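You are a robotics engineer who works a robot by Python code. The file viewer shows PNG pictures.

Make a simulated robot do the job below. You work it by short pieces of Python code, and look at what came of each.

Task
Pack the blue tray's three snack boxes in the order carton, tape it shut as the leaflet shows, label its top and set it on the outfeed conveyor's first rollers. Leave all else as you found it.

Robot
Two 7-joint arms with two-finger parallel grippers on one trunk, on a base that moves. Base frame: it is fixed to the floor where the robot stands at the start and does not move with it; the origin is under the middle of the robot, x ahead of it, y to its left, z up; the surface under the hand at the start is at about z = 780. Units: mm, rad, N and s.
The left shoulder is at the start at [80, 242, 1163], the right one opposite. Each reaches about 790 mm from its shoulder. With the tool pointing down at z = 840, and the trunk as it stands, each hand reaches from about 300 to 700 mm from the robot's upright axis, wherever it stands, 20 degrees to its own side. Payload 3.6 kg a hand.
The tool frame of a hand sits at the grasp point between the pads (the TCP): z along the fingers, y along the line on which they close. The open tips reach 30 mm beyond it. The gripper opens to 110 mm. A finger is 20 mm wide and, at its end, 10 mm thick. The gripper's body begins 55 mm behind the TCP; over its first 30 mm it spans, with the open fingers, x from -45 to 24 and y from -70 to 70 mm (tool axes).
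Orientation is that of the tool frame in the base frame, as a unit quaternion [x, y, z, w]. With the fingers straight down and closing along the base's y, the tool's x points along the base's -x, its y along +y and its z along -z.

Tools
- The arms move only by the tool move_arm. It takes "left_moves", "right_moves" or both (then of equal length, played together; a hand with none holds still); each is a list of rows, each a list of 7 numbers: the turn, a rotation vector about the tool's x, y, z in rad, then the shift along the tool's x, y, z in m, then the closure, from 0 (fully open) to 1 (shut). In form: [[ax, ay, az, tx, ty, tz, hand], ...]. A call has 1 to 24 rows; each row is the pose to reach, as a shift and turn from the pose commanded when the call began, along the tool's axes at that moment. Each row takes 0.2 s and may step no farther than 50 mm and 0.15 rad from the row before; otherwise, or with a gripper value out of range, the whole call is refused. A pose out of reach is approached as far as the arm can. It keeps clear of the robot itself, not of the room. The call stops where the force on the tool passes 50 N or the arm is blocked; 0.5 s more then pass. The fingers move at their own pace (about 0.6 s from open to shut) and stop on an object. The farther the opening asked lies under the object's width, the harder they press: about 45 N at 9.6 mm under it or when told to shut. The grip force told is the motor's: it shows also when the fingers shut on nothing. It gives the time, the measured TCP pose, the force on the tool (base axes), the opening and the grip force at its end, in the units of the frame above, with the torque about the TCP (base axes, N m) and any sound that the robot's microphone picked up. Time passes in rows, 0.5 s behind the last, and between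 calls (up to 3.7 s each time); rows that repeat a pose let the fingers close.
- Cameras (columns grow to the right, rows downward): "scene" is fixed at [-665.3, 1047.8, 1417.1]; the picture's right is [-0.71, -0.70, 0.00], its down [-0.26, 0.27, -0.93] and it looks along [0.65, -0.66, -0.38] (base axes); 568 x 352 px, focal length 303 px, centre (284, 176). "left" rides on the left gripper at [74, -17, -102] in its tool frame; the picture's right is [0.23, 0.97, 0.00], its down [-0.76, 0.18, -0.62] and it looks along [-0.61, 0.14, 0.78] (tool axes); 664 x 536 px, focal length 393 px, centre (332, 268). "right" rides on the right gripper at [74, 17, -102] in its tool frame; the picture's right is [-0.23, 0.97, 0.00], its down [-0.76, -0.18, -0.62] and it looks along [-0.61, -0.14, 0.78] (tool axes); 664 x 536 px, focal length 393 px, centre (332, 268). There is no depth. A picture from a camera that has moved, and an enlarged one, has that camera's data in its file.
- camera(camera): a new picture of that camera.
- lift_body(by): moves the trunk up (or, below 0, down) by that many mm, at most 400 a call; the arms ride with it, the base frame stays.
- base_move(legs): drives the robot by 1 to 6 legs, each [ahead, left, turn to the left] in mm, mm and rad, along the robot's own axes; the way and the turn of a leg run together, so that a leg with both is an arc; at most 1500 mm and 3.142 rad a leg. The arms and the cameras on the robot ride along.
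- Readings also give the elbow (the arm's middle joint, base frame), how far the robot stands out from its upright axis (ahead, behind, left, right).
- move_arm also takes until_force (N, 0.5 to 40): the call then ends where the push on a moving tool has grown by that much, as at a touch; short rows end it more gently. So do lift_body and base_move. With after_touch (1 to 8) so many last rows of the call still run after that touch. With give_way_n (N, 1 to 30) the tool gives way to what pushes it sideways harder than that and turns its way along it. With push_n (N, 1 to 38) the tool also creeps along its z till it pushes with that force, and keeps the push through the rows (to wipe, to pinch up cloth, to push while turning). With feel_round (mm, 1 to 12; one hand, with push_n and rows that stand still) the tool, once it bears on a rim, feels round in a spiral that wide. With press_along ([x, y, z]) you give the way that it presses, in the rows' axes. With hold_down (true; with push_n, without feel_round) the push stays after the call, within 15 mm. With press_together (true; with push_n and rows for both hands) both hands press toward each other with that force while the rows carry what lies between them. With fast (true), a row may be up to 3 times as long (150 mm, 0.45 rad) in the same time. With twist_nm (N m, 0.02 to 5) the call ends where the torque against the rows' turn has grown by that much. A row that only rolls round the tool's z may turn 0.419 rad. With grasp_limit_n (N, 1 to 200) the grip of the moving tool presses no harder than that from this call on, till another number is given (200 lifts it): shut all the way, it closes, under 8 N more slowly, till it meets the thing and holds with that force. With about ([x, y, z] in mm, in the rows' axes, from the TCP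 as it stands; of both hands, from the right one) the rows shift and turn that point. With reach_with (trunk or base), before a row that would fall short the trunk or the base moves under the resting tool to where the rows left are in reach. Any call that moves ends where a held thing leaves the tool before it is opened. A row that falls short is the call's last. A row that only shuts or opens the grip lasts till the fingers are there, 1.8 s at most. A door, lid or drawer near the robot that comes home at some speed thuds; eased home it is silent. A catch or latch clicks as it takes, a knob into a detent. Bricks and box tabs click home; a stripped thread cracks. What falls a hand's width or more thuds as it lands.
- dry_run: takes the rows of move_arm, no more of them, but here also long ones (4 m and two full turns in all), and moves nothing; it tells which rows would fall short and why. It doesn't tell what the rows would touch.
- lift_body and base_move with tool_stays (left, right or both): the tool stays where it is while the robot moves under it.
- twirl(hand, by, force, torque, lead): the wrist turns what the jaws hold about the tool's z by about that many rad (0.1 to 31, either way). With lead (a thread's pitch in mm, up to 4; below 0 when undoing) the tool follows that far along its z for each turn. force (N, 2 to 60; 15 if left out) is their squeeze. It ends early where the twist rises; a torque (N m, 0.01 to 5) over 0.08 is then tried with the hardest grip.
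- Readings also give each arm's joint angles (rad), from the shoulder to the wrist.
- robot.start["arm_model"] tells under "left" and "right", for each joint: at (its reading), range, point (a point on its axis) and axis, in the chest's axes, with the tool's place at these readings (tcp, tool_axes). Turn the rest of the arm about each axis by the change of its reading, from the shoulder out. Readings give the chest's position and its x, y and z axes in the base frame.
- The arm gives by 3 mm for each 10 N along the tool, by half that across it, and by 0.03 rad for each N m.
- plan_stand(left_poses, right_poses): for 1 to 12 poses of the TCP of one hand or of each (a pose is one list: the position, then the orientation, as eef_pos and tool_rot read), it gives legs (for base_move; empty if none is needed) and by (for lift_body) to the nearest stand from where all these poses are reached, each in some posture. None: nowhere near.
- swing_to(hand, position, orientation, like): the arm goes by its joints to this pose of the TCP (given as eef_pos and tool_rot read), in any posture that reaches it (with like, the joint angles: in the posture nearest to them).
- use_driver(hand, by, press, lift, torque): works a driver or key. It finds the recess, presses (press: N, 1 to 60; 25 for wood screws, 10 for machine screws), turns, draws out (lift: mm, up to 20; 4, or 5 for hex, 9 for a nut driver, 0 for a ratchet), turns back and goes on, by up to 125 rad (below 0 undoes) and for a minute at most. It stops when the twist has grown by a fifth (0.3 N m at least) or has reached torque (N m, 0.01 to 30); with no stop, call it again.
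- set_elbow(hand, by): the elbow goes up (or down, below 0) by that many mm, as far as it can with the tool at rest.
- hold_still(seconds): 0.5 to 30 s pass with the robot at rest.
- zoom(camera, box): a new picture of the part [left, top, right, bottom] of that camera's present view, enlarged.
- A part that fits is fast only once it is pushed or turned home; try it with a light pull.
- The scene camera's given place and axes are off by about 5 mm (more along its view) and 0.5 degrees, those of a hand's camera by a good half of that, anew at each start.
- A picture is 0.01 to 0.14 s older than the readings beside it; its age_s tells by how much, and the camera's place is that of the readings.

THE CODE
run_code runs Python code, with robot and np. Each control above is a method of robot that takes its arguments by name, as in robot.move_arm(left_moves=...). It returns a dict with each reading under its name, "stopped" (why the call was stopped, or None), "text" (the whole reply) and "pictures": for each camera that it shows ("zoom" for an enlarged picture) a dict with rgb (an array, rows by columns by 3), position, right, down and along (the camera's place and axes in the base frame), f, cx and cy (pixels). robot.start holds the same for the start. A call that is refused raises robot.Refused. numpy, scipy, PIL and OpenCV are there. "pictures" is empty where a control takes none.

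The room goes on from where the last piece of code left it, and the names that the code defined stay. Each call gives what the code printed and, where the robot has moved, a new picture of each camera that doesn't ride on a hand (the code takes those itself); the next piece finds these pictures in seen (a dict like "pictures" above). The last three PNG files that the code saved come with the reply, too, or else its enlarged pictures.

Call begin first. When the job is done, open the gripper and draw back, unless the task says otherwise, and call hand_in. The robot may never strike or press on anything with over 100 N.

Request:
begin()

```text
The code runs in /workdir/runs/start0.
clock: 0.0
left_eef_pos: [303.9, 408.7, 1054.1]
left_tool_rot: [0.0, 1.0, 0.0, 0.001]
left_contact_force: [-0.7, -0.3, 0.6]
left_ft_torque: [-0.01, 0.01, -0.01]
left_grip_width: 110.0
left_grasp_force: 0.1
left_joint angles: [0.445, 2.313, -0.4, 2.332, 2.466, -1.281, 0.724]
left_elbow: [48.9, 477.9, 1363.2]
right_eef_pos: [349.5, 4.9, 1084.6]
right_tool_rot: [0.0, 1.0, 0.001, 0.0]
right_contact_force: [-0.5, -0.2, -0.3]
right_ft_torque: [-0.03, 0.0, 0.03]
right_grip_width: 110.0
right_grasp_force: 0.0
right_joint angles: [2.159, 0.23, -1.597, 1.97, -1.721, 1.785, -1.981]
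right_elbow: [361.9, -282.8, 1290.8]
trunk travel left (down, up): [-280.0, 483.0]
robot x, y, heading: [0.1, 2.2, -0.003]
stands out: [433.0, 272.0, 555.0, 339.0]
chest position: [60.9, 0.7, 1166.0]
chest axes: [[0.986, 0.0, -0.1666], [0.0, 1.0, -0.0002], [0.1666, 0.0002, 0.986]]
at 0 s; pictures: scene
```

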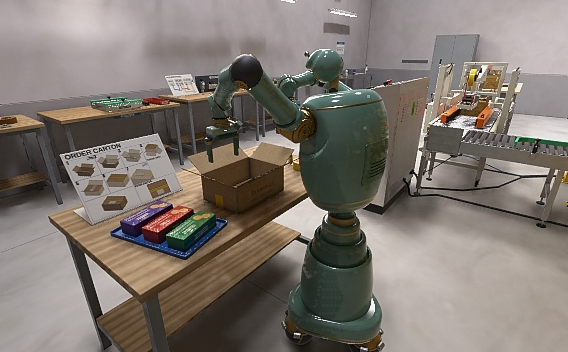

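```python
from PIL import Image
import os
print(robot.start.keys())
def save(p,name,scale=1):
    im=Image.fromarray(np.asarray(p['rgb']).astype(np.uint8))
    if scale!=1: im=im.resize((int(im.width*scale),int(im.height*scale)),Image.LANCZOS)
    im.save(name)
L=robot.camera(camera='left'); R=robot.camera(camera='right')
print(L['text'])
pl=L['pictures']['left']; pr=R['pictures']['right']
save(pl,'l.png'); save(pr,'r.png')
z=robot.zoom(camera='scene',box=[55,130,190,230])
print(z['text'])
print(z['pictures'].keys())
save(z['pictures']['zoom'],'z.png')
print({k:v for k,v in pl.items() if k!='rgb'})
print(robot.start['arm_model'])
```

```text
dict_keys(['stopped', 'text', 'clock', 'left_eef_pos', 'left_tool_rot', 'left_contact_force', 'left_ft_torque', 'left_grip_width', 'left_grasp_force', 'left_joint angles', 'left_elbow', 'right_eef_pos', 'right_tool_rot', 'right_contact_force', 'right_ft_torque', 'right_grip_width', 'right_grasp_force', 'right_joint angles', 'right_elbow', 'trunk travel left (down, up)', 'robot x, y, heading', 'stands out', 'chest position', 'chest axes', 'pictures', 'arm_model'])
taken
3.52 times; it has an f, cx and cy of its own
dict_keys(['zoom'])
{'position': array([ 230.3,  391.6, 1155.1]), 'right': array([-0.2278,  0.9737, -0.0017]), 'down': array([0.7609, 0.1792, 0.6237]), 'along': array([ 0.6075,  0.1407, -0.7817]), 'f': 393.3, 'cx': 332.0, 'cy': 268.0, 'age_s': 0.038}
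{'left': {'at': [0.44436, 2.31239, -0.39968, 2.33089, 2.46667, -1.28072, 0.72361], 'range': [[-1.15192, 2.96706], [-0.40143, 2.56563], [-2.56563, 2.56563], [0.03491, 2.51327], [-2.86234, 2.86234], [-2.86234, 2.86234], [-3.00197, 3.00197]], 'point': [[19.5, 173.5, 0.2], [19.4, 241.5, 0.2], [-7.8, 310.5, 57.3], [-43.4, 479.2, 194.5], [51.9, 470.8, 180.6], [226.7, 408.6, 117.8], [235.8, 408.6, 63.6]], 'axis': [[0.0, -1.0, -0.0002], [0.9027, 0.0, 0.4302], [0.2906, -0.7373, -0.6098], [-0.0591, 0.6223, -0.7805], [-0.8924, 0.3175, 0.3207], [-0.6484, -0.649, 0.3978], [-0.1664, 0.0, 0.9861]], 'slides': [False, False, False, False, False, False, False], 'tcp': [258.3, 408.6, -69.6], 'tool_axes': [[-0.9861, -0.0002, -0.1664], [-0.0002, 1.0, 0.0], [0.1664, 0.0, -0.9861]]}, 'right': {'at': [2.1588, 0.23003, -1.5968, 1.9703, -1.72002, 1.78495, -1.98112], 'range': [[-1.15192, 2.96706], [-0.40143, 2.56563], [-2.56563, 2.56563], [0.03491, 2.51327], [-2.86234, 2.86234], [-2.86234, 2.86234], [-3.00197, 3.00197]], 'point': [[19.5, -173.9, 0.2], [19.5, -241.9, 0.2], [95.3, -263.3, 50.7], [278.1, -284.7, 171.8], [290.5, -189.0, 177.1], [265.6, 4.0, 154.9], [274.8, 4.0, 100.6]], 'axis': [[0.0, -1.0, -0.0002], [0.555, 0.0002, -0.8318], [0.8099, -0.2282, 0.5404], [-0.5499, 0.0252, 0.8348], [-0.127, 0.9854, -0.1134], [-0.6996, 0.3454, -0.6255], [0.1668, 0.0002, -0.986]], 'slides': [False, False, False, False, False, False, False], 'tcp': [297.3, 4.0, -32.5], 'tool_axes': [[-0.986, -0.0001, -0.1668], [-0.0001, 1.0, 0.0002], [0.1668, 0.0002, -0.986]]}}
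at 3 s; pictures: l.png, r.png, z.png
```

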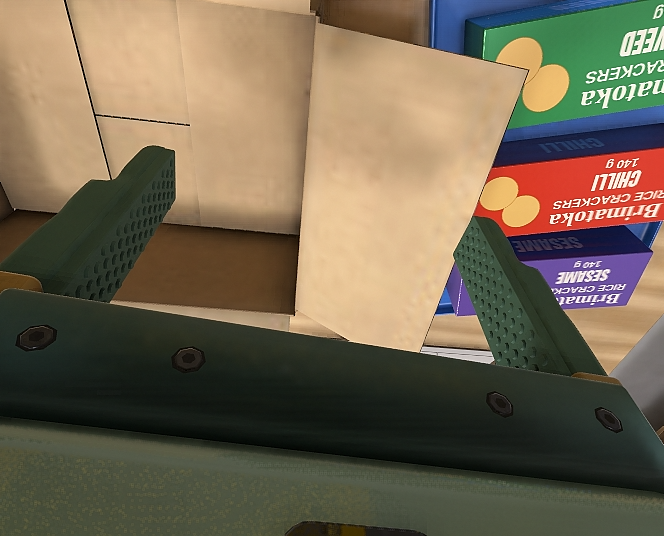

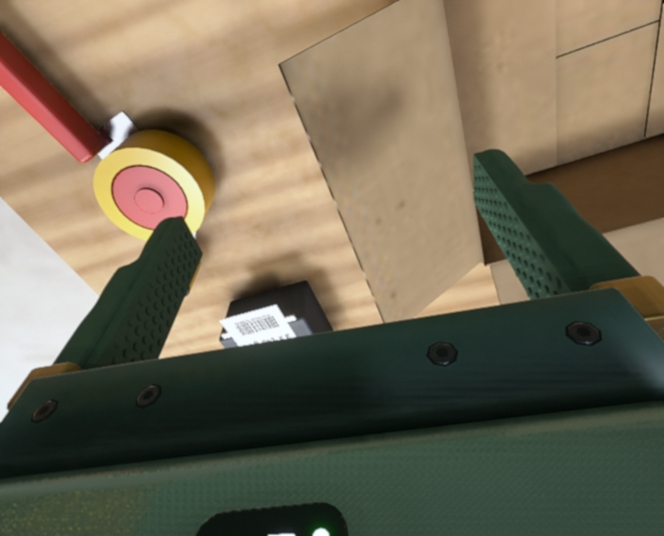

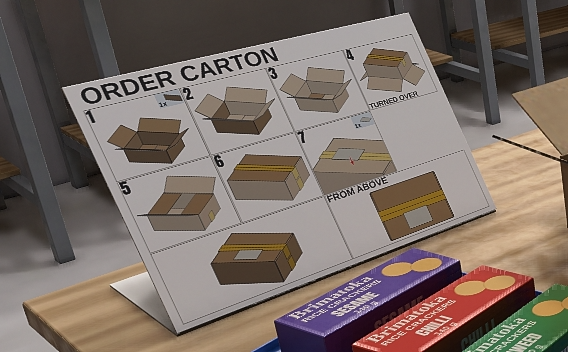

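```python
def zs(cam,box,name,scale=1):
    z=robot.zoom(camera=cam,box=box); p=z['pictures']['zoom']; save(p,name,scale); return p
zs('scene',[70,140,125,185],'z1.png',2)
zs('scene',[110,130,170,175],'z2.png',2)
zs('scene',[85,165,180,215],'z3.png',2)
```

```text
at 5 s; pictures: z1.png, z2.png, z3.png
```

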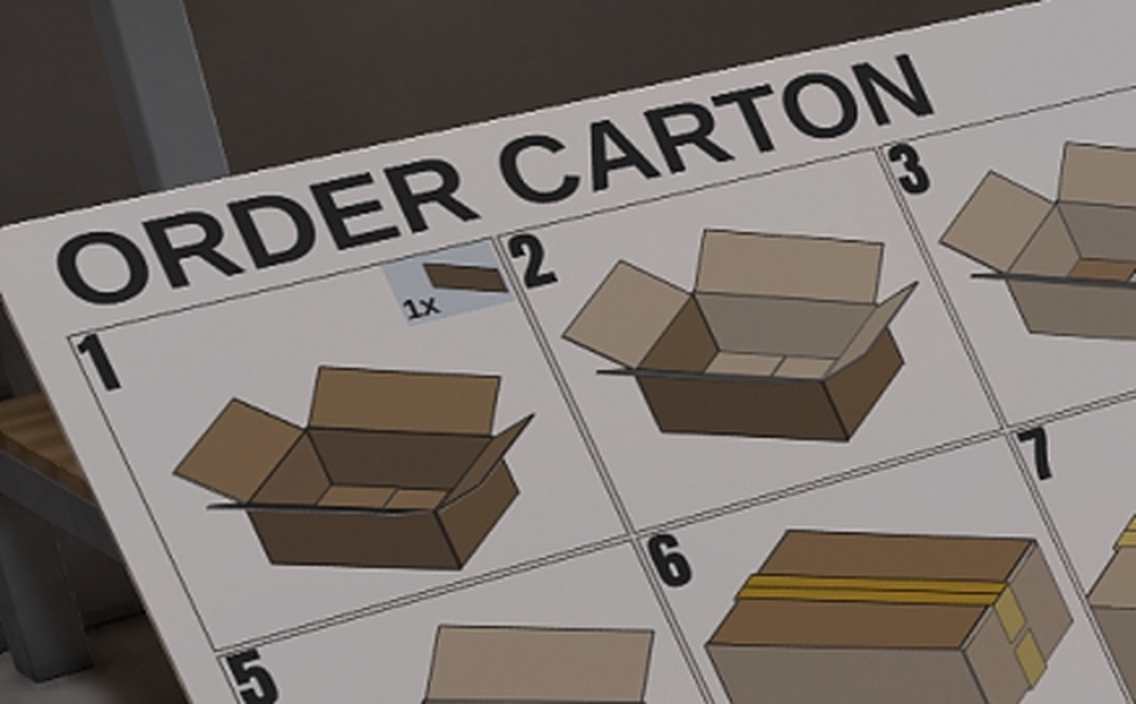

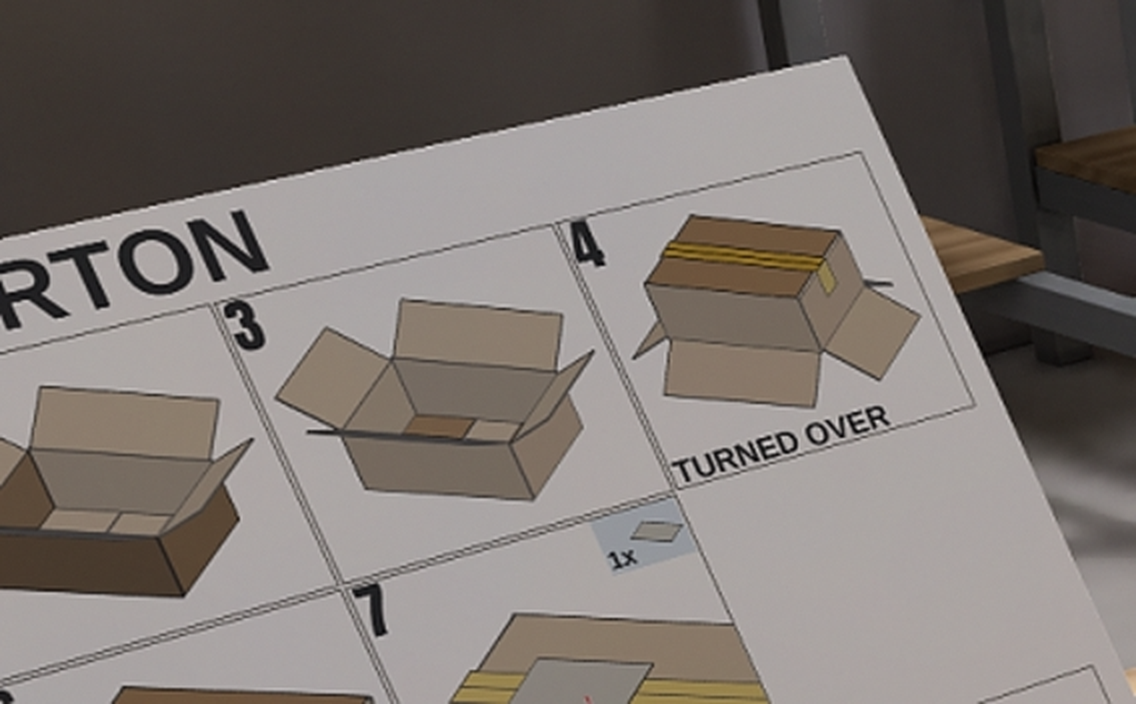

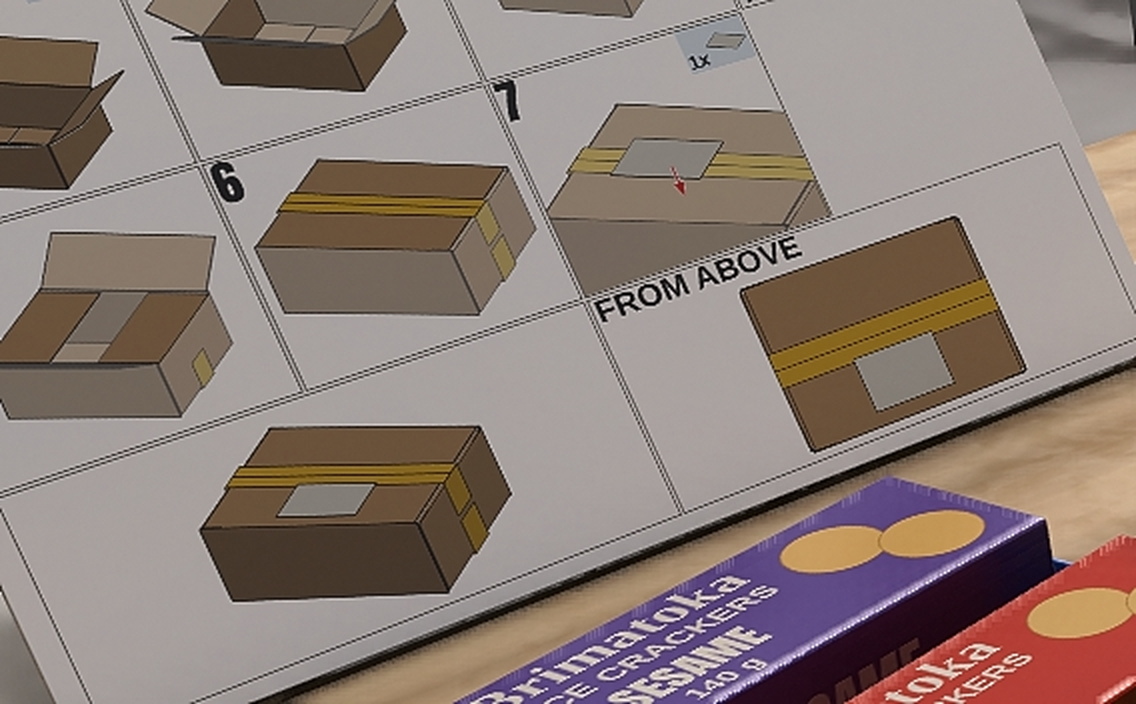

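```python
zs('scene',[175,125,320,225],'z1.png',2)
zs('scene',[390,50,568,230],'z2.png',2)
zs('scene',[100,180,240,270],'z3.png',2)
```

```text
at 7 s; pictures: z1.png, z2.png, z3.png
```

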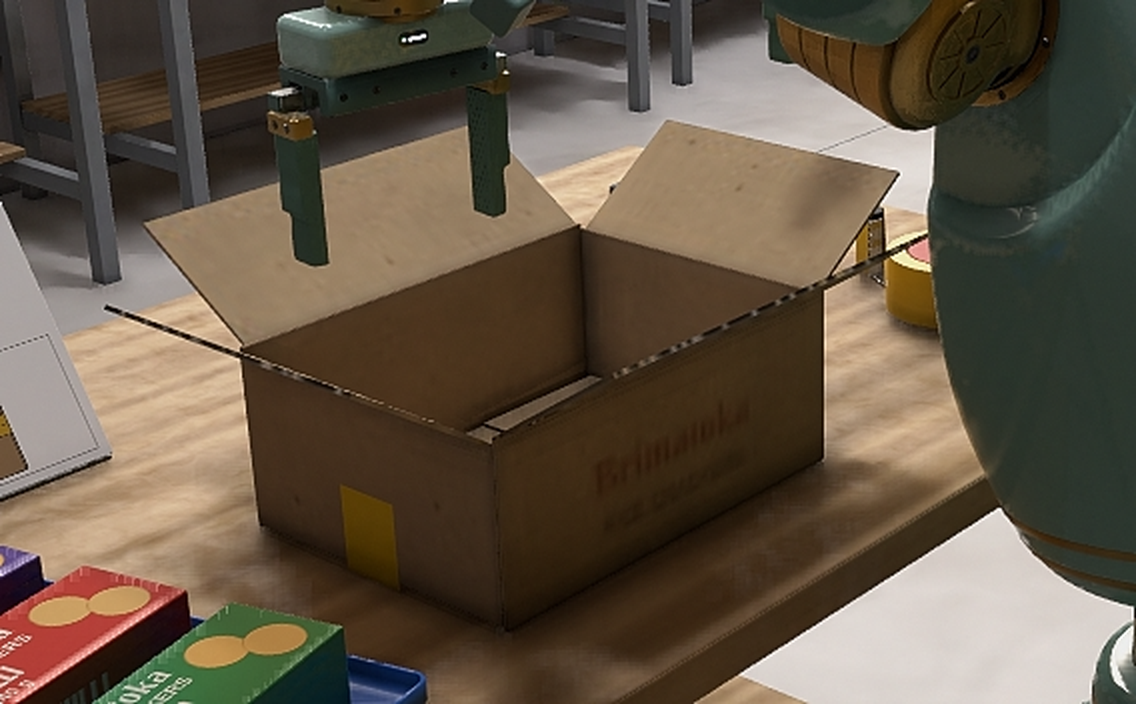

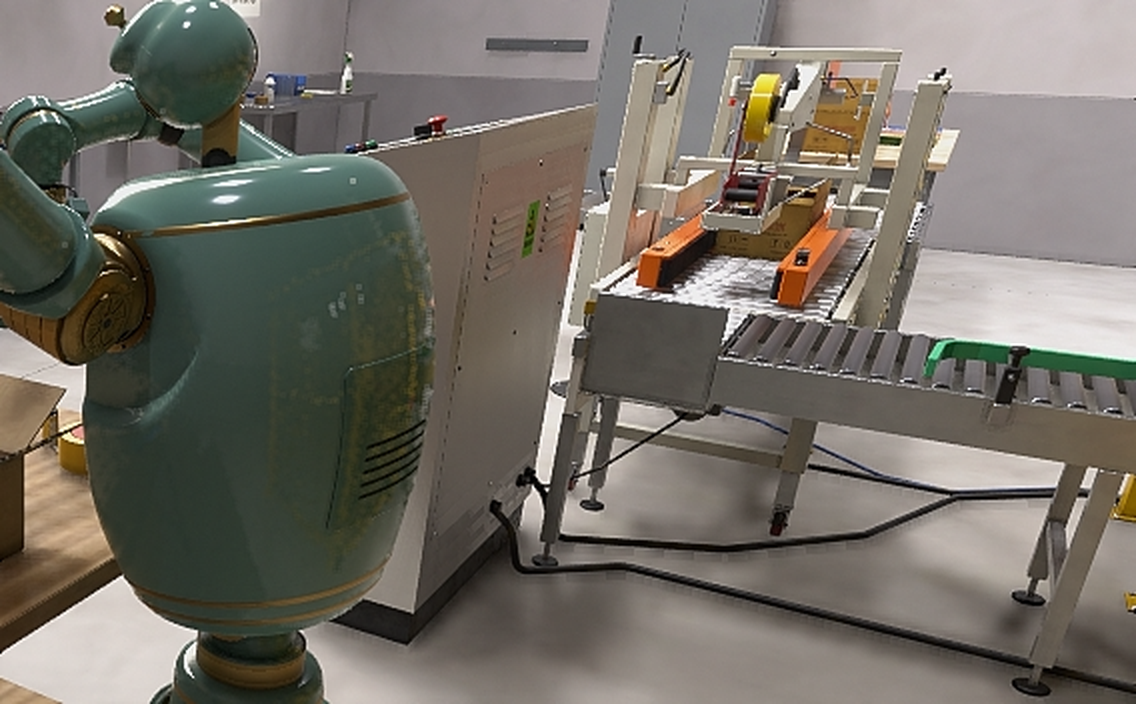

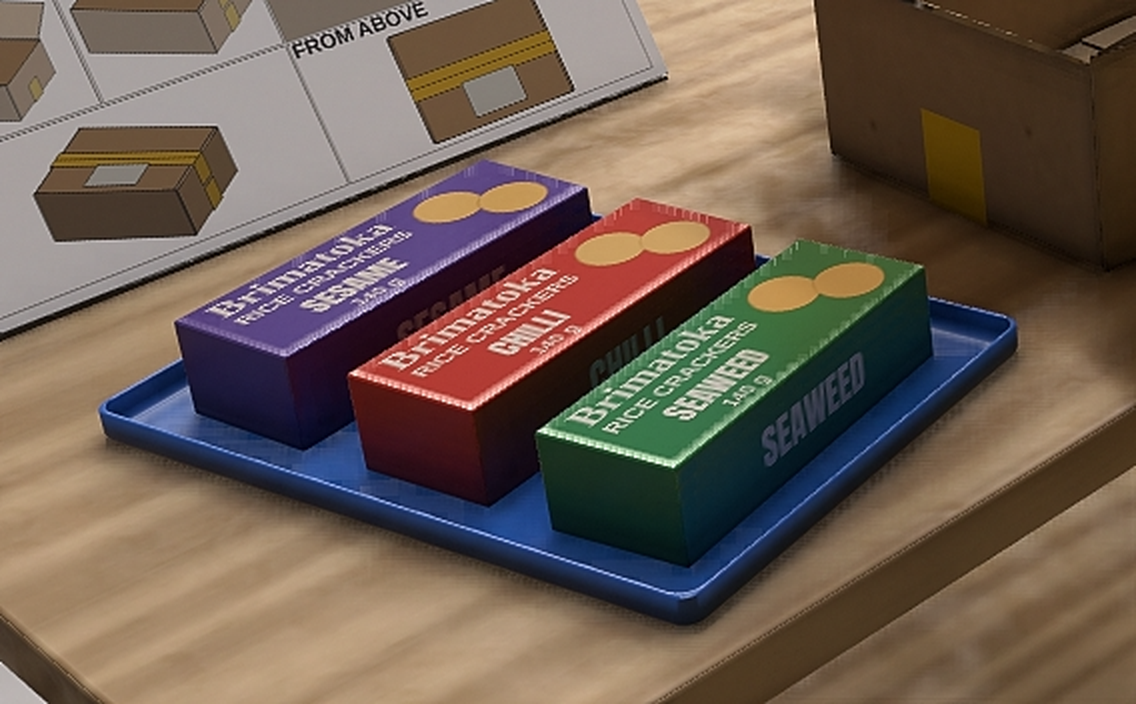

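```python
from scipy.spatial.transform import Rotation as Rot, Slerp
import cv2, time
np.set_printoptions(precision=1,suppress=True,linewidth=150)
def ray(p,u,v):
    d=np.array(p['along'])+np.array(p['right'])*(u-p['cx'])/p['f']+np.array(p['down'])*(v-p['cy'])/p['f']
    return np.array(p['position'],float),d/np.linalg.norm(d)
def onz(p,u,v,z):
    o,d=ray(p,u,v); return o+d*(z-o[2])/d[2]
def onplane(p,u,v,p0,n):
    o,d=ray(p,u,v); n=np.array(n,float); return o+d*np.dot(np.array(p0)-o,n)/np.dot(d,n)
def proj(p,X):
    X=np.array(X,float)-np.array(p['position']); a=X@np.array(p['along'])
    return np.array([p['cx']+p['f']*(X@np.array(p['right']))/a,p['cy']+p['f']*(X@np.array(p['down']))/a]).T
def tri(obs):
    A=np.zeros((3,3));b=np.zeros(3)
    for p,u,v in obs:
        o,d=ray(p,u,v);M=np.eye(3)-np.outer(d,d);A+=M;b+=M@o
    X=np.linalg.solve(A,b)
    res=[]
    for p,u,v in obs:
        o,d=ray(p,u,v);res.append(np.linalg.norm(np.cross(X-o,d)))
    return X,np.array(res)
zc=zs('scene',[175,125,320,225],'z1.png',2)
print(zc['rgb'].shape,zc['f'],zc['cx'],zc['cy'])
for n,(u,v) in dict(a=(260,525),b=(505,632),c=(823,459)).items():
    print(n,onz(zc,u/2,v/2,780))
print(tri([(zc,243/2,347/2),(pl,295,315)]))
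print(tri([(zc,497/2,443/2),(pl,316,22)]))
print(tri([(zc,583/2,227/2),(pr,484,263)]))
print(tri([(zc,899/2,172/2),(pr,279,64)]))
print(onz(pr,150,197,830),onz(pr,270,320,850))
sc=robot.start['pictures']['scene']
for u,v in [(50,215),(145,293),(308,197)]: print(onz(sc,u,v,780))
```

```text
(352, 568, 3) 1065.3 412.5 179.5
a [497.7 399.6 780. ]
b [265.3 374.3 780. ]
c [302.8  61.4 780. ]
(array([468.1, 414.6, 920.9]), array([0.6, 0.6]))
(array([256.1, 384.9, 911.7]), array([5.6, 5.6]))
(array([510. , 103.6, 915.8]), array([0.1, 0.1]))
(array([306.5, -14.7, 976. ]), array([2.8, 2.8]))
[ 419.5 -202.8  830. ] [ 598.5 -132.3  850. ]
[836.7 936.6 780. ]
[ 94.3 842.1 780. ]
[165.4  35.5 780. ]
at 9 s; pictures: z1.png
```

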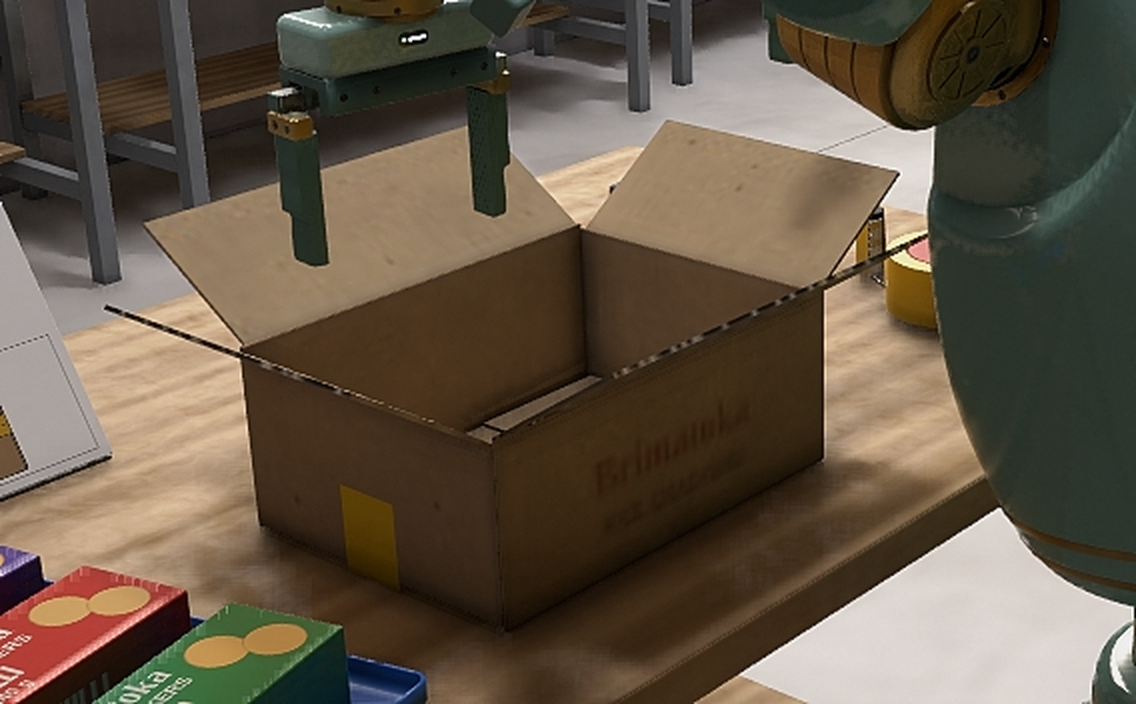

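```python
S={k:v for k,v in robot.start.items()}
GR={'left':0.0,'right':0.0}
def upd(r):
    for k,v in r.items():
        if k not in('pictures',): S[k]=v
    return r
def pose(h): return np.array(S[h+'_eef_pos'],float), Rot.from_quat(S[h+'_tool_rot'])
def Rz(a): return Rot.from_euler('z',a,degrees=True)
def Rx(a): return Rot.from_euler('x',a,degrees=True)
def Ry(a): return Rot.from_euler('y',a,degrees=True)
DOWN=Rot.from_quat([0,1,0,0])
def Rzy(z,y):
    z=np.array(z,float);z/=np.linalg.norm(z);y=np.array(y,float);y-=z*(y@z);y/=np.linalg.norm(y)
    return Rot.from_matrix(np.c_[np.cross(y,z),y,z])
def interp(p0,R0,p1,R1,n):
    d=(R0.inv()*R1).as_rotvec()
    return [(p0+(p1-p0)*(i/n),R0*Rot.from_rotvec(d*i/n)) for i in range(1,n+1)]
def nsteps(p0,R0,p1,R1,ds,da):
    return max(1,int(np.ceil(np.linalg.norm(p1-p0)/ds-1e-6)),int(np.ceil((R0.inv()*R1).magnitude()/da-1e-6)))
def torows(h,poses,g,base=None):
    p0,R0=base if base is not None else pose(h)
    rows=[]
    for i,(p,R) in enumerate(poses):
        gg=g[i] if hasattr(g,'__len__') else g
        rows.append([float(x) for x in list((R0.inv()*R).as_rotvec())+list(R0.inv().apply(np.array(p)-p0)/1000)+[gg]])
    return rows
def st(h=None):
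    for hh in ([h] if h else ['left','right']):
        p,R=pose(hh); M=R.as_matrix()
        print(hh,p,'z',np.round(M[:,2],2).tolist(),'y',np.round(M[:,1],2).tolist(),'F',S[hh+'_contact_force'],'T',S[hh+'_ft_torque'],'w',S[hh+'_grip_width'],'gf',S[hh+'_grasp_force'])
def extra(r):
    if r.get('stopped'): print('STOPPED:',r['stopped'])
    known=('clock','left_','right_','trunk travel','robot x','stands out','chest ')
    for l in r['text'].split('\n'):
        if l.strip() and not l.startswith(known): print('  >',l)
def path(h,wps,g=None,ds=35,da=0.12,quiet=False,**kw):
    if g is None: g=GR[h]
    GR[h]=g
    p,R=pose(h);poses=[]
    for w in wps:
        p1=np.array(w[0],float);R1=w[1] if w[1] is not None else R
        poses+=interp(p,R,p1,R1,nsteps(p,R,p1,R1,ds,da));p,R=p1,R1
    r=None
    while poses:
        k=len(poses) if len(poses)<=24 else 20
        ch,poses=poses[:k],poses[k:]
        r=upd(robot.move_arm(**{h+'_moves':torows(h,ch,g)},**kw))
        extra(r)
        if r['stopped']: break
        if poses and np.linalg.norm(pose(h)[0]-ch[-1][0])>12: print('fell short');break
    if not quiet: st(h)
    return r
def go(h,p,R=None,g=None,**kw): return path(h,[(p,R)],g,**kw)
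def rel(h,d,g=None,**kw): return path(h,[(pose(h)[0]+np.array(d,float),None)],g,**kw)
def grip(h,g,n=1,**kw):
    GR[h]=g
    r=upd(robot.move_arm(**{h+'_moves':[[0,0,0,0,0,0,g]]*n},**kw));extra(r);st(h);return r
def dry(h,wps):
    r=robot.dry_run(**{h+'_moves':torows(h,[(np.array(p,float),R) for p,R in wps],GR[h])});print(r['text']);return r
def cam(c,name=None,scale=1):
    p=robot.camera(camera=c)['pictures'][c]
    if name: save(p,name,scale)
    return p
r=go('right',[400,-220,1090],DOWN)
print(r['text'])
r1=cam('right','r1.png',1.5)
r=go('right',[330,-220,1060],DOWN)
r2=cam('right','r2.png',1.5)
```

```text
> right joints allow a turn about the tool's z of: [6.109, -0.349]
right [ 398.6 -220.9 1089.8] z [-0.0, 0.0, -1.0] y [0.0, 1.0, 0.0] F [-0.3, 1.1, 0.3] T [0.02, 0.0, 0.0] w 110.0 gf 0.0
clock: 13.3
left_eef_pos: [304.1, 408.4, 1054.0]
left_tool_rot: [0.0, 1.0, -0.001, 0.0]
left_contact_force: [0.5, 0.2, -1.0]
left_ft_torque: [0.0, -0.01, 0.02]
left_grip_width: 110.0
left_grasp_force: 0.0
left_joint angles: [0.443, 2.313, -0.398, 2.33, 2.468, -1.281, 0.724]
left_elbow: [50.5, 482.5, 1364.7]
right_eef_pos: [398.6, -220.9, 1089.8]
right_tool_rot: [0.001, 1.0, 0.002, -0.001]
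right_contact_force: [-0.3, 1.1, 0.3]
right_ft_torque: [0.02, 0.0, 0.0]
right_grip_width: 110.0
right_grasp_force: 0.0
right_joint angles: [2.29, 0.934, -1.808, 2.14, -1.803, 1.918, -2.594]
right_elbow: [259.3, -473.1, 1268.0]
right joints allow a turn about the tool's z of: [6.109, -0.349]
trunk travel left (down, up): [-280.0, 483.0]
robot x, y, heading: [0.1, 2.2, -0.003]
stands out: [455.0, 272.0, 555.0, 543.0]
chest position: [61.0, 0.6, 1166.0]
chest axes: [[0.986, 0.0, -0.1667], [-0.0001, 1.0, -0.0001], [0.1667, 0.0001, 0.986]]
  > right joints allow a turn about the tool's z of: [5.934, -0.524]
right [ 332.6 -219.5 1060.4] z [0.0, 0.0, -1.0] y [0.0, 1.0, 0.0] F [0.4, -0.9, -0.2] T [-0.02, -0.03, 0.03] w 110.0 gf 0.0
at 15 s; pictures: scene, r1.png, r2.png
```

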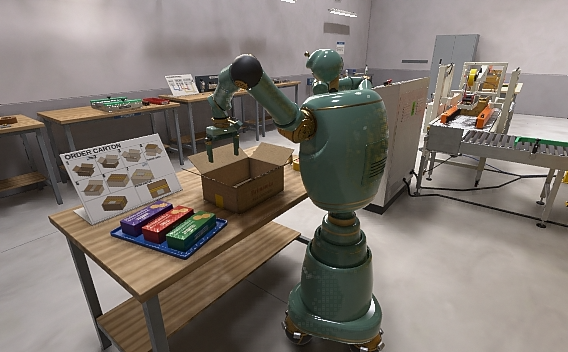

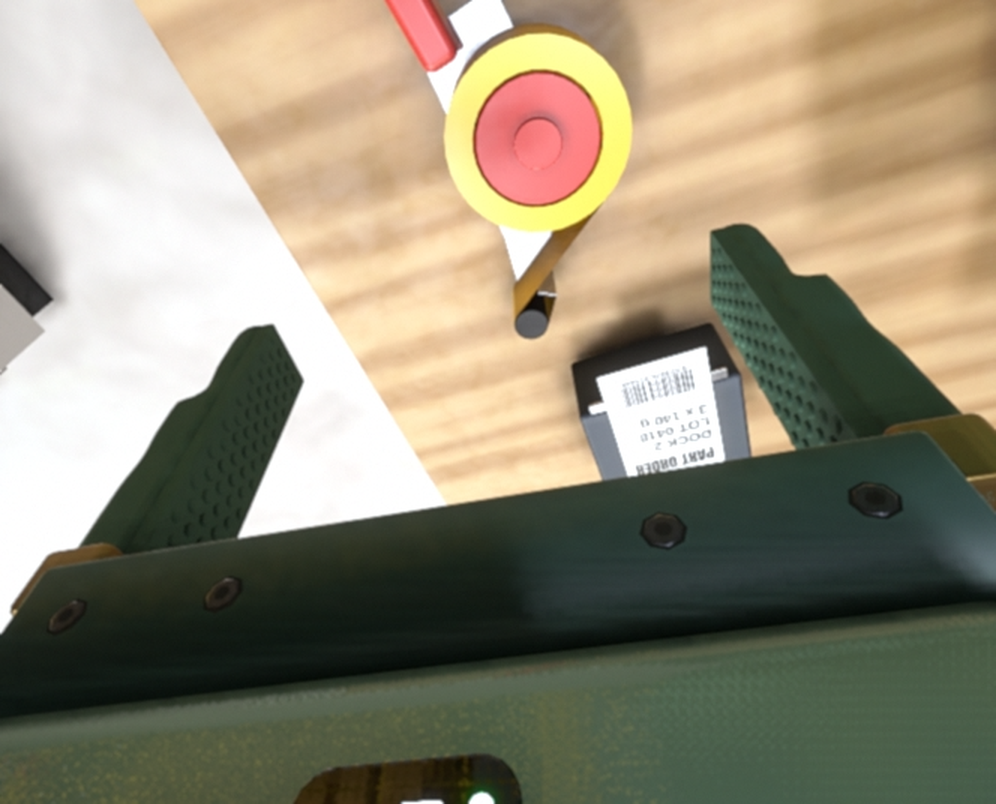

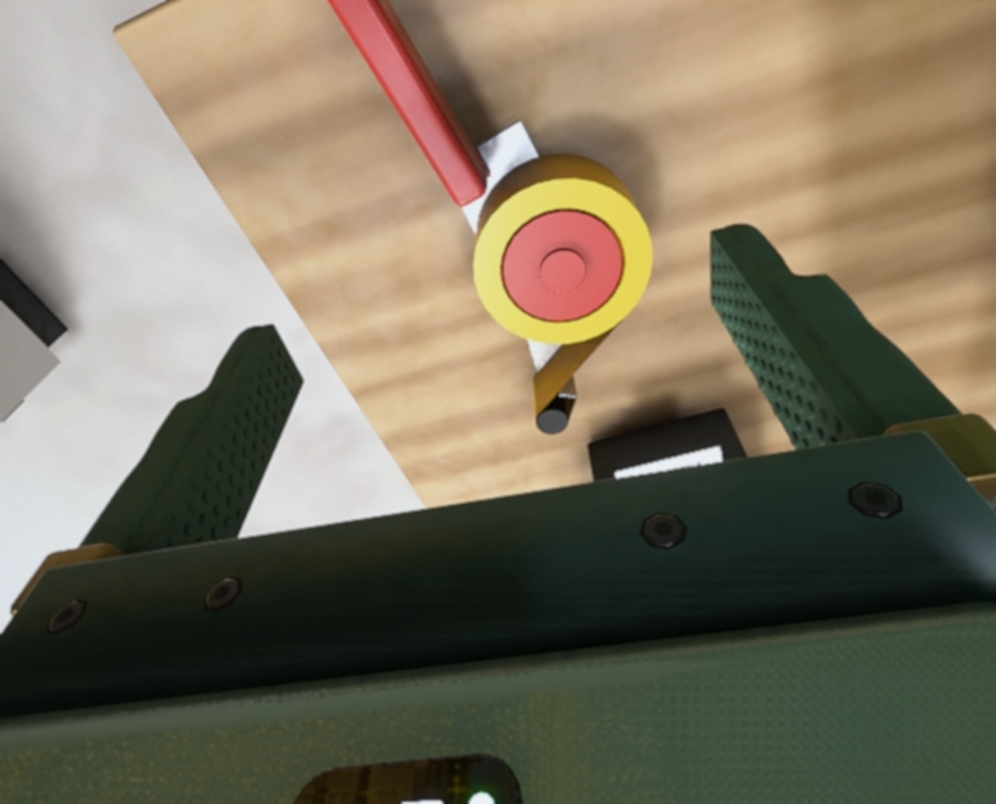

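```python
R_=Ry(18)*DOWN
print(R_.as_matrix()[:,2].tolist())
r=go('right',[400,-225,1020],R_)
r3=cam('right','r1.png',1.5)
zs('right',[200,100,480,326],'z1.png',1.5)
```

```text
[-0.30901699437494745, 0.0, -0.9510565162951536]
  > right joints allow a turn about the tool's z of: [6.109, -0.175]
right [ 395.6 -227.9 1018.6] z [-0.31, -0.01, -0.95] y [-0.0, 1.0, -0.01] F [0.6, -0.6, -0.6] T [0.01, -0.02, -0.01] w 110.0 gf 0.1
at 19 s; pictures: scene, r1.png, z1.png
```

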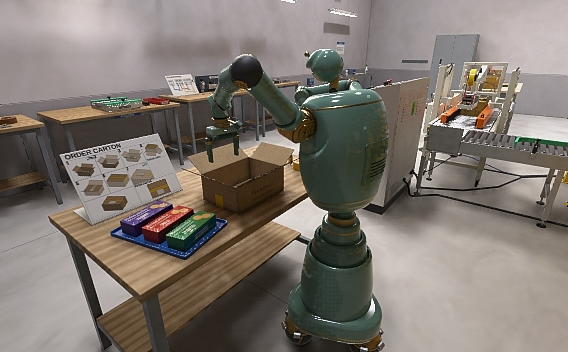

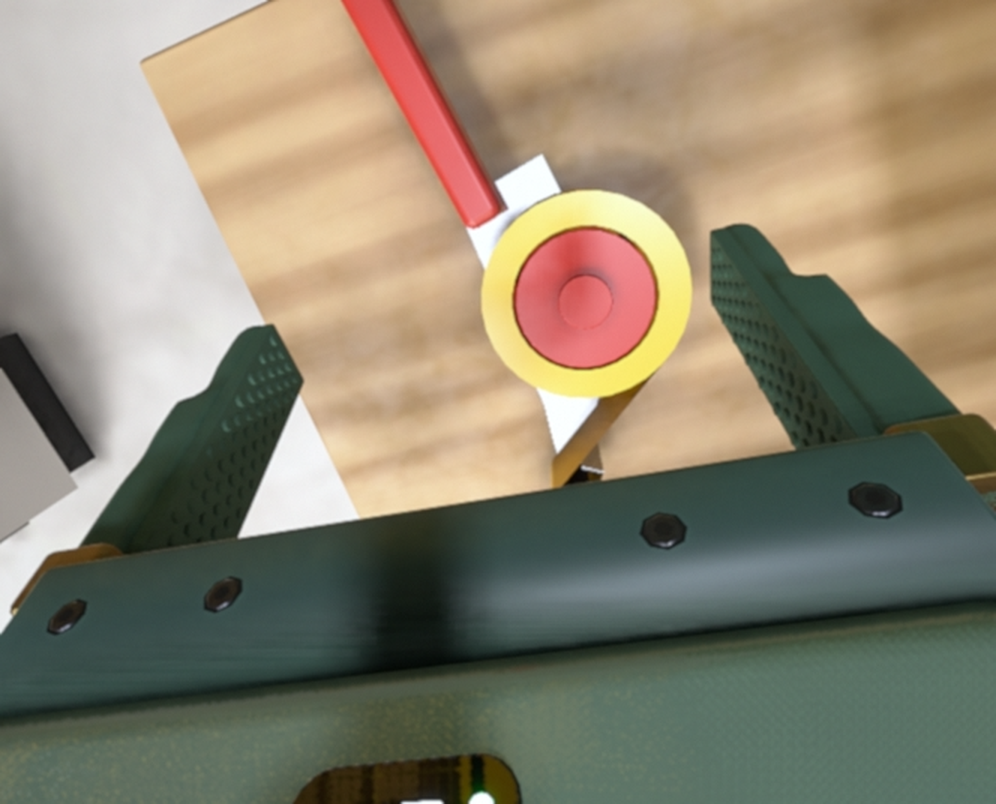

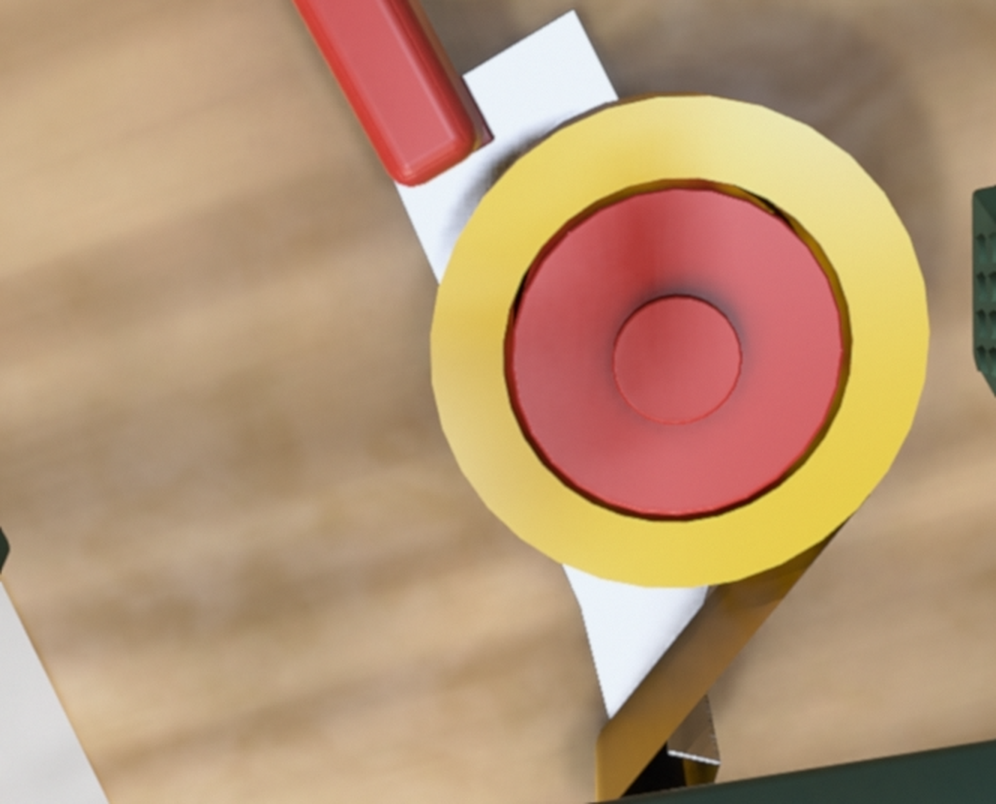

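```python
R_=Ry(25)*DOWN
r=go('right',[500,-205,990],R_)
r4=cam('right','r1.png',1.5)
c=proj(r4,[510,-215,830]);print(c)
z4=zs('right',[c[0]-70,c[1]-65,c[0]+70,c[1]+48],'z1.png',1.5)
```

```text
> right hand out of reach, approached as far as the arm can: row 4 (row 4: joint 7 at its end (1 is at the shoulder); short by 17.0 mm and 0.017 rad)
  > right joints allow a turn about the tool's z of: [6.283, 0.0]
right [ 483.7 -208.   997.3] z [-0.4, 0.0, -0.92] y [0.01, 1.0, 0.0] F [0.1, -0.6, -0.3] T [-0.01, 0.02, 0.0] w 110.0 gf 0.1
[351. 237.]
at 23 s; pictures: scene, r1.png, z1.png
```

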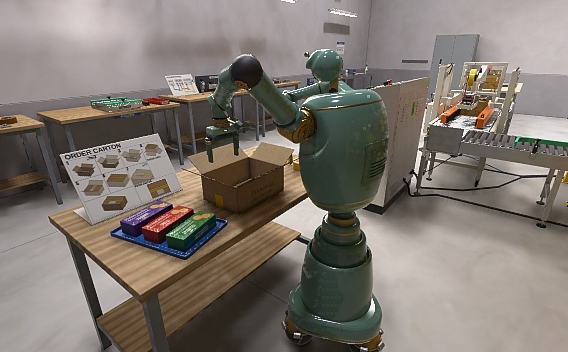

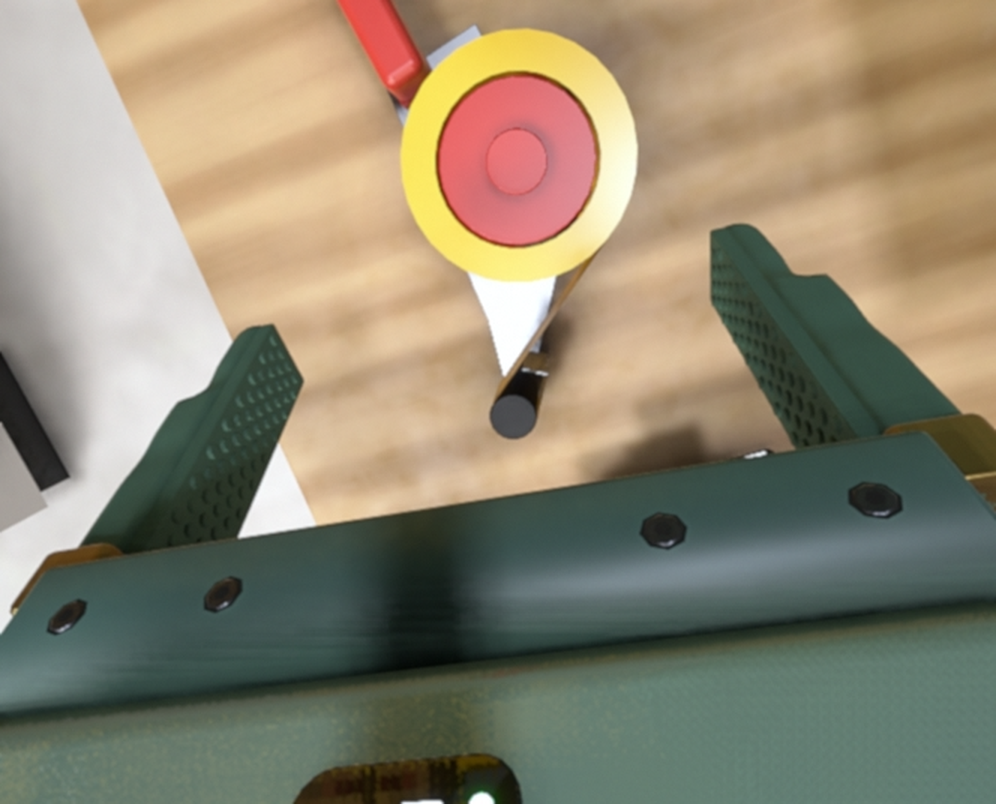

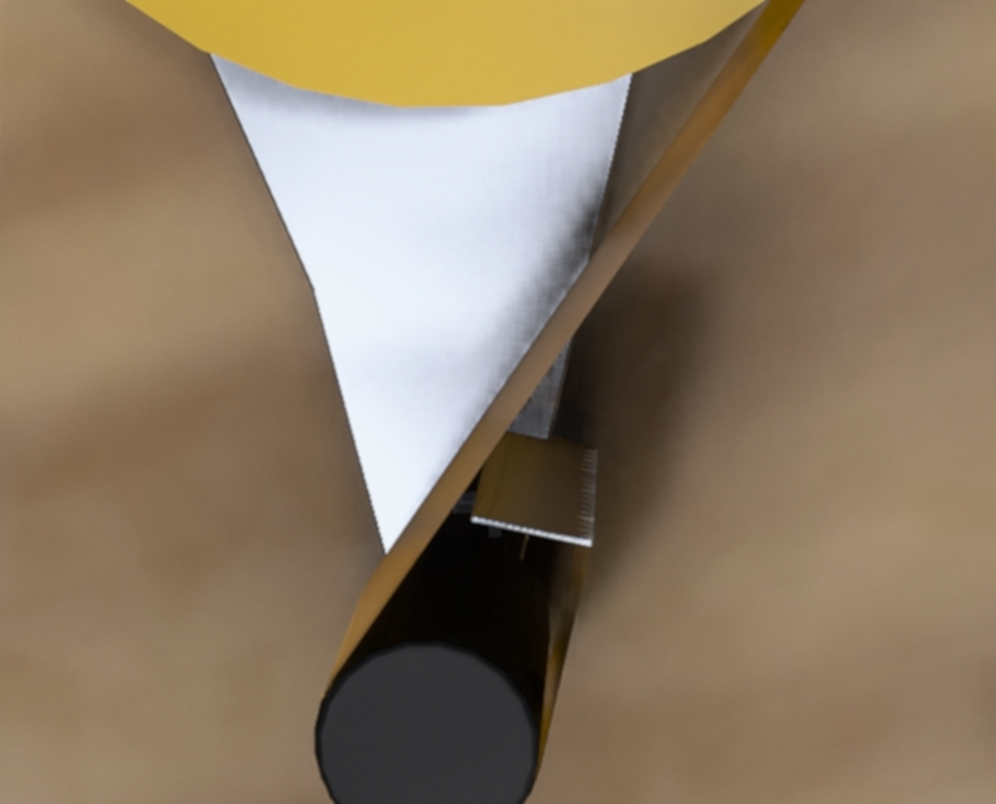

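```python
r=go('right',[480,-220,1020],DOWN)
# camera on the -y side, looking toward +y
Ra=DOWN*Rz(-90)
print(Ra.as_matrix()[:,0]); 
Rb=DOWN*Rz(90)
print(Rb.as_matrix()[:,0])
r=go('right',[500,-190,1020],Rb)
r5=cam('right','r1.png',1.5)
c=proj(r5,[510,-215,820]);print(c)
print(S['right_joint angles'])
```

```text
> right joints allow a turn about the tool's z of: [6.109, -0.349]
right [ 481.1 -220.4 1018.9] z [-0.0, 0.0, -1.0] y [0.0, 1.0, 0.0] F [-0.1, -0.6, -1.3] T [0.02, 0.06, -0.01] w 110.0 gf 0.0
[-0. -1. -0.]
[-0.  1.  0.]
  > right joints allow a turn about the tool's z of: [4.538, -1.92]
right [ 502.6 -189.6 1017.6] z [0.0, 0.0, -1.0] y [1.0, 0.0, 0.0] F [0.6, 0.6, -0.2] T [-0.01, -0.02, 0.06] w 110.0 gf 0.0
[350. 123.]
[2.054, 0.695, -1.845, 1.765, -1.892, 1.756, -1.093]
at 31 s; pictures: scene, r1.png
```

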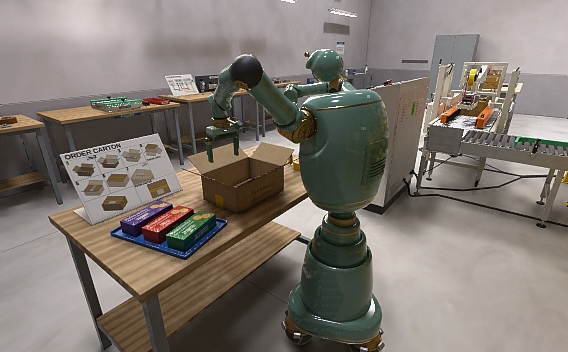

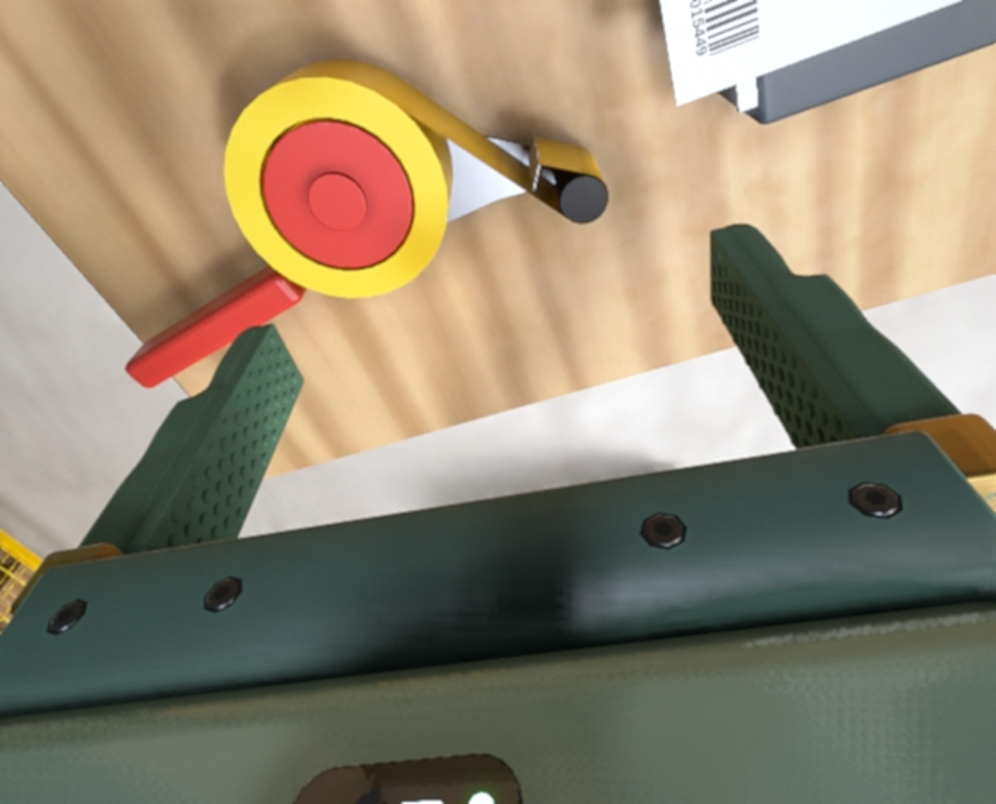

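```python
z5=zs('right',[310,70,430,167],'z1.png',1.5)
r=go('right',[520,-140,990],Rx(-15)*Rb)
r6=cam('right','r1.png',1.5)
c=proj(r6,[510,-215,820]);print(c)
z6=zs('right',[c[0]-50,c[1]-45,c[0]+70,c[1]+52],'z2.png',1.5)
```

```text
> right joints allow a turn about the tool's z of: [4.363, -1.92]
right [ 518.3 -140.1  994.3] z [0.01, -0.27, -0.96] y [1.0, 0.0, 0.01] F [0.0, 0.3, 0.0] T [0.01, -0.02, -0.02] w 110.0 gf 0.1
[328.9 131.8]
at 35 s; pictures: scene, z1.png, r1.png, z2.png
```

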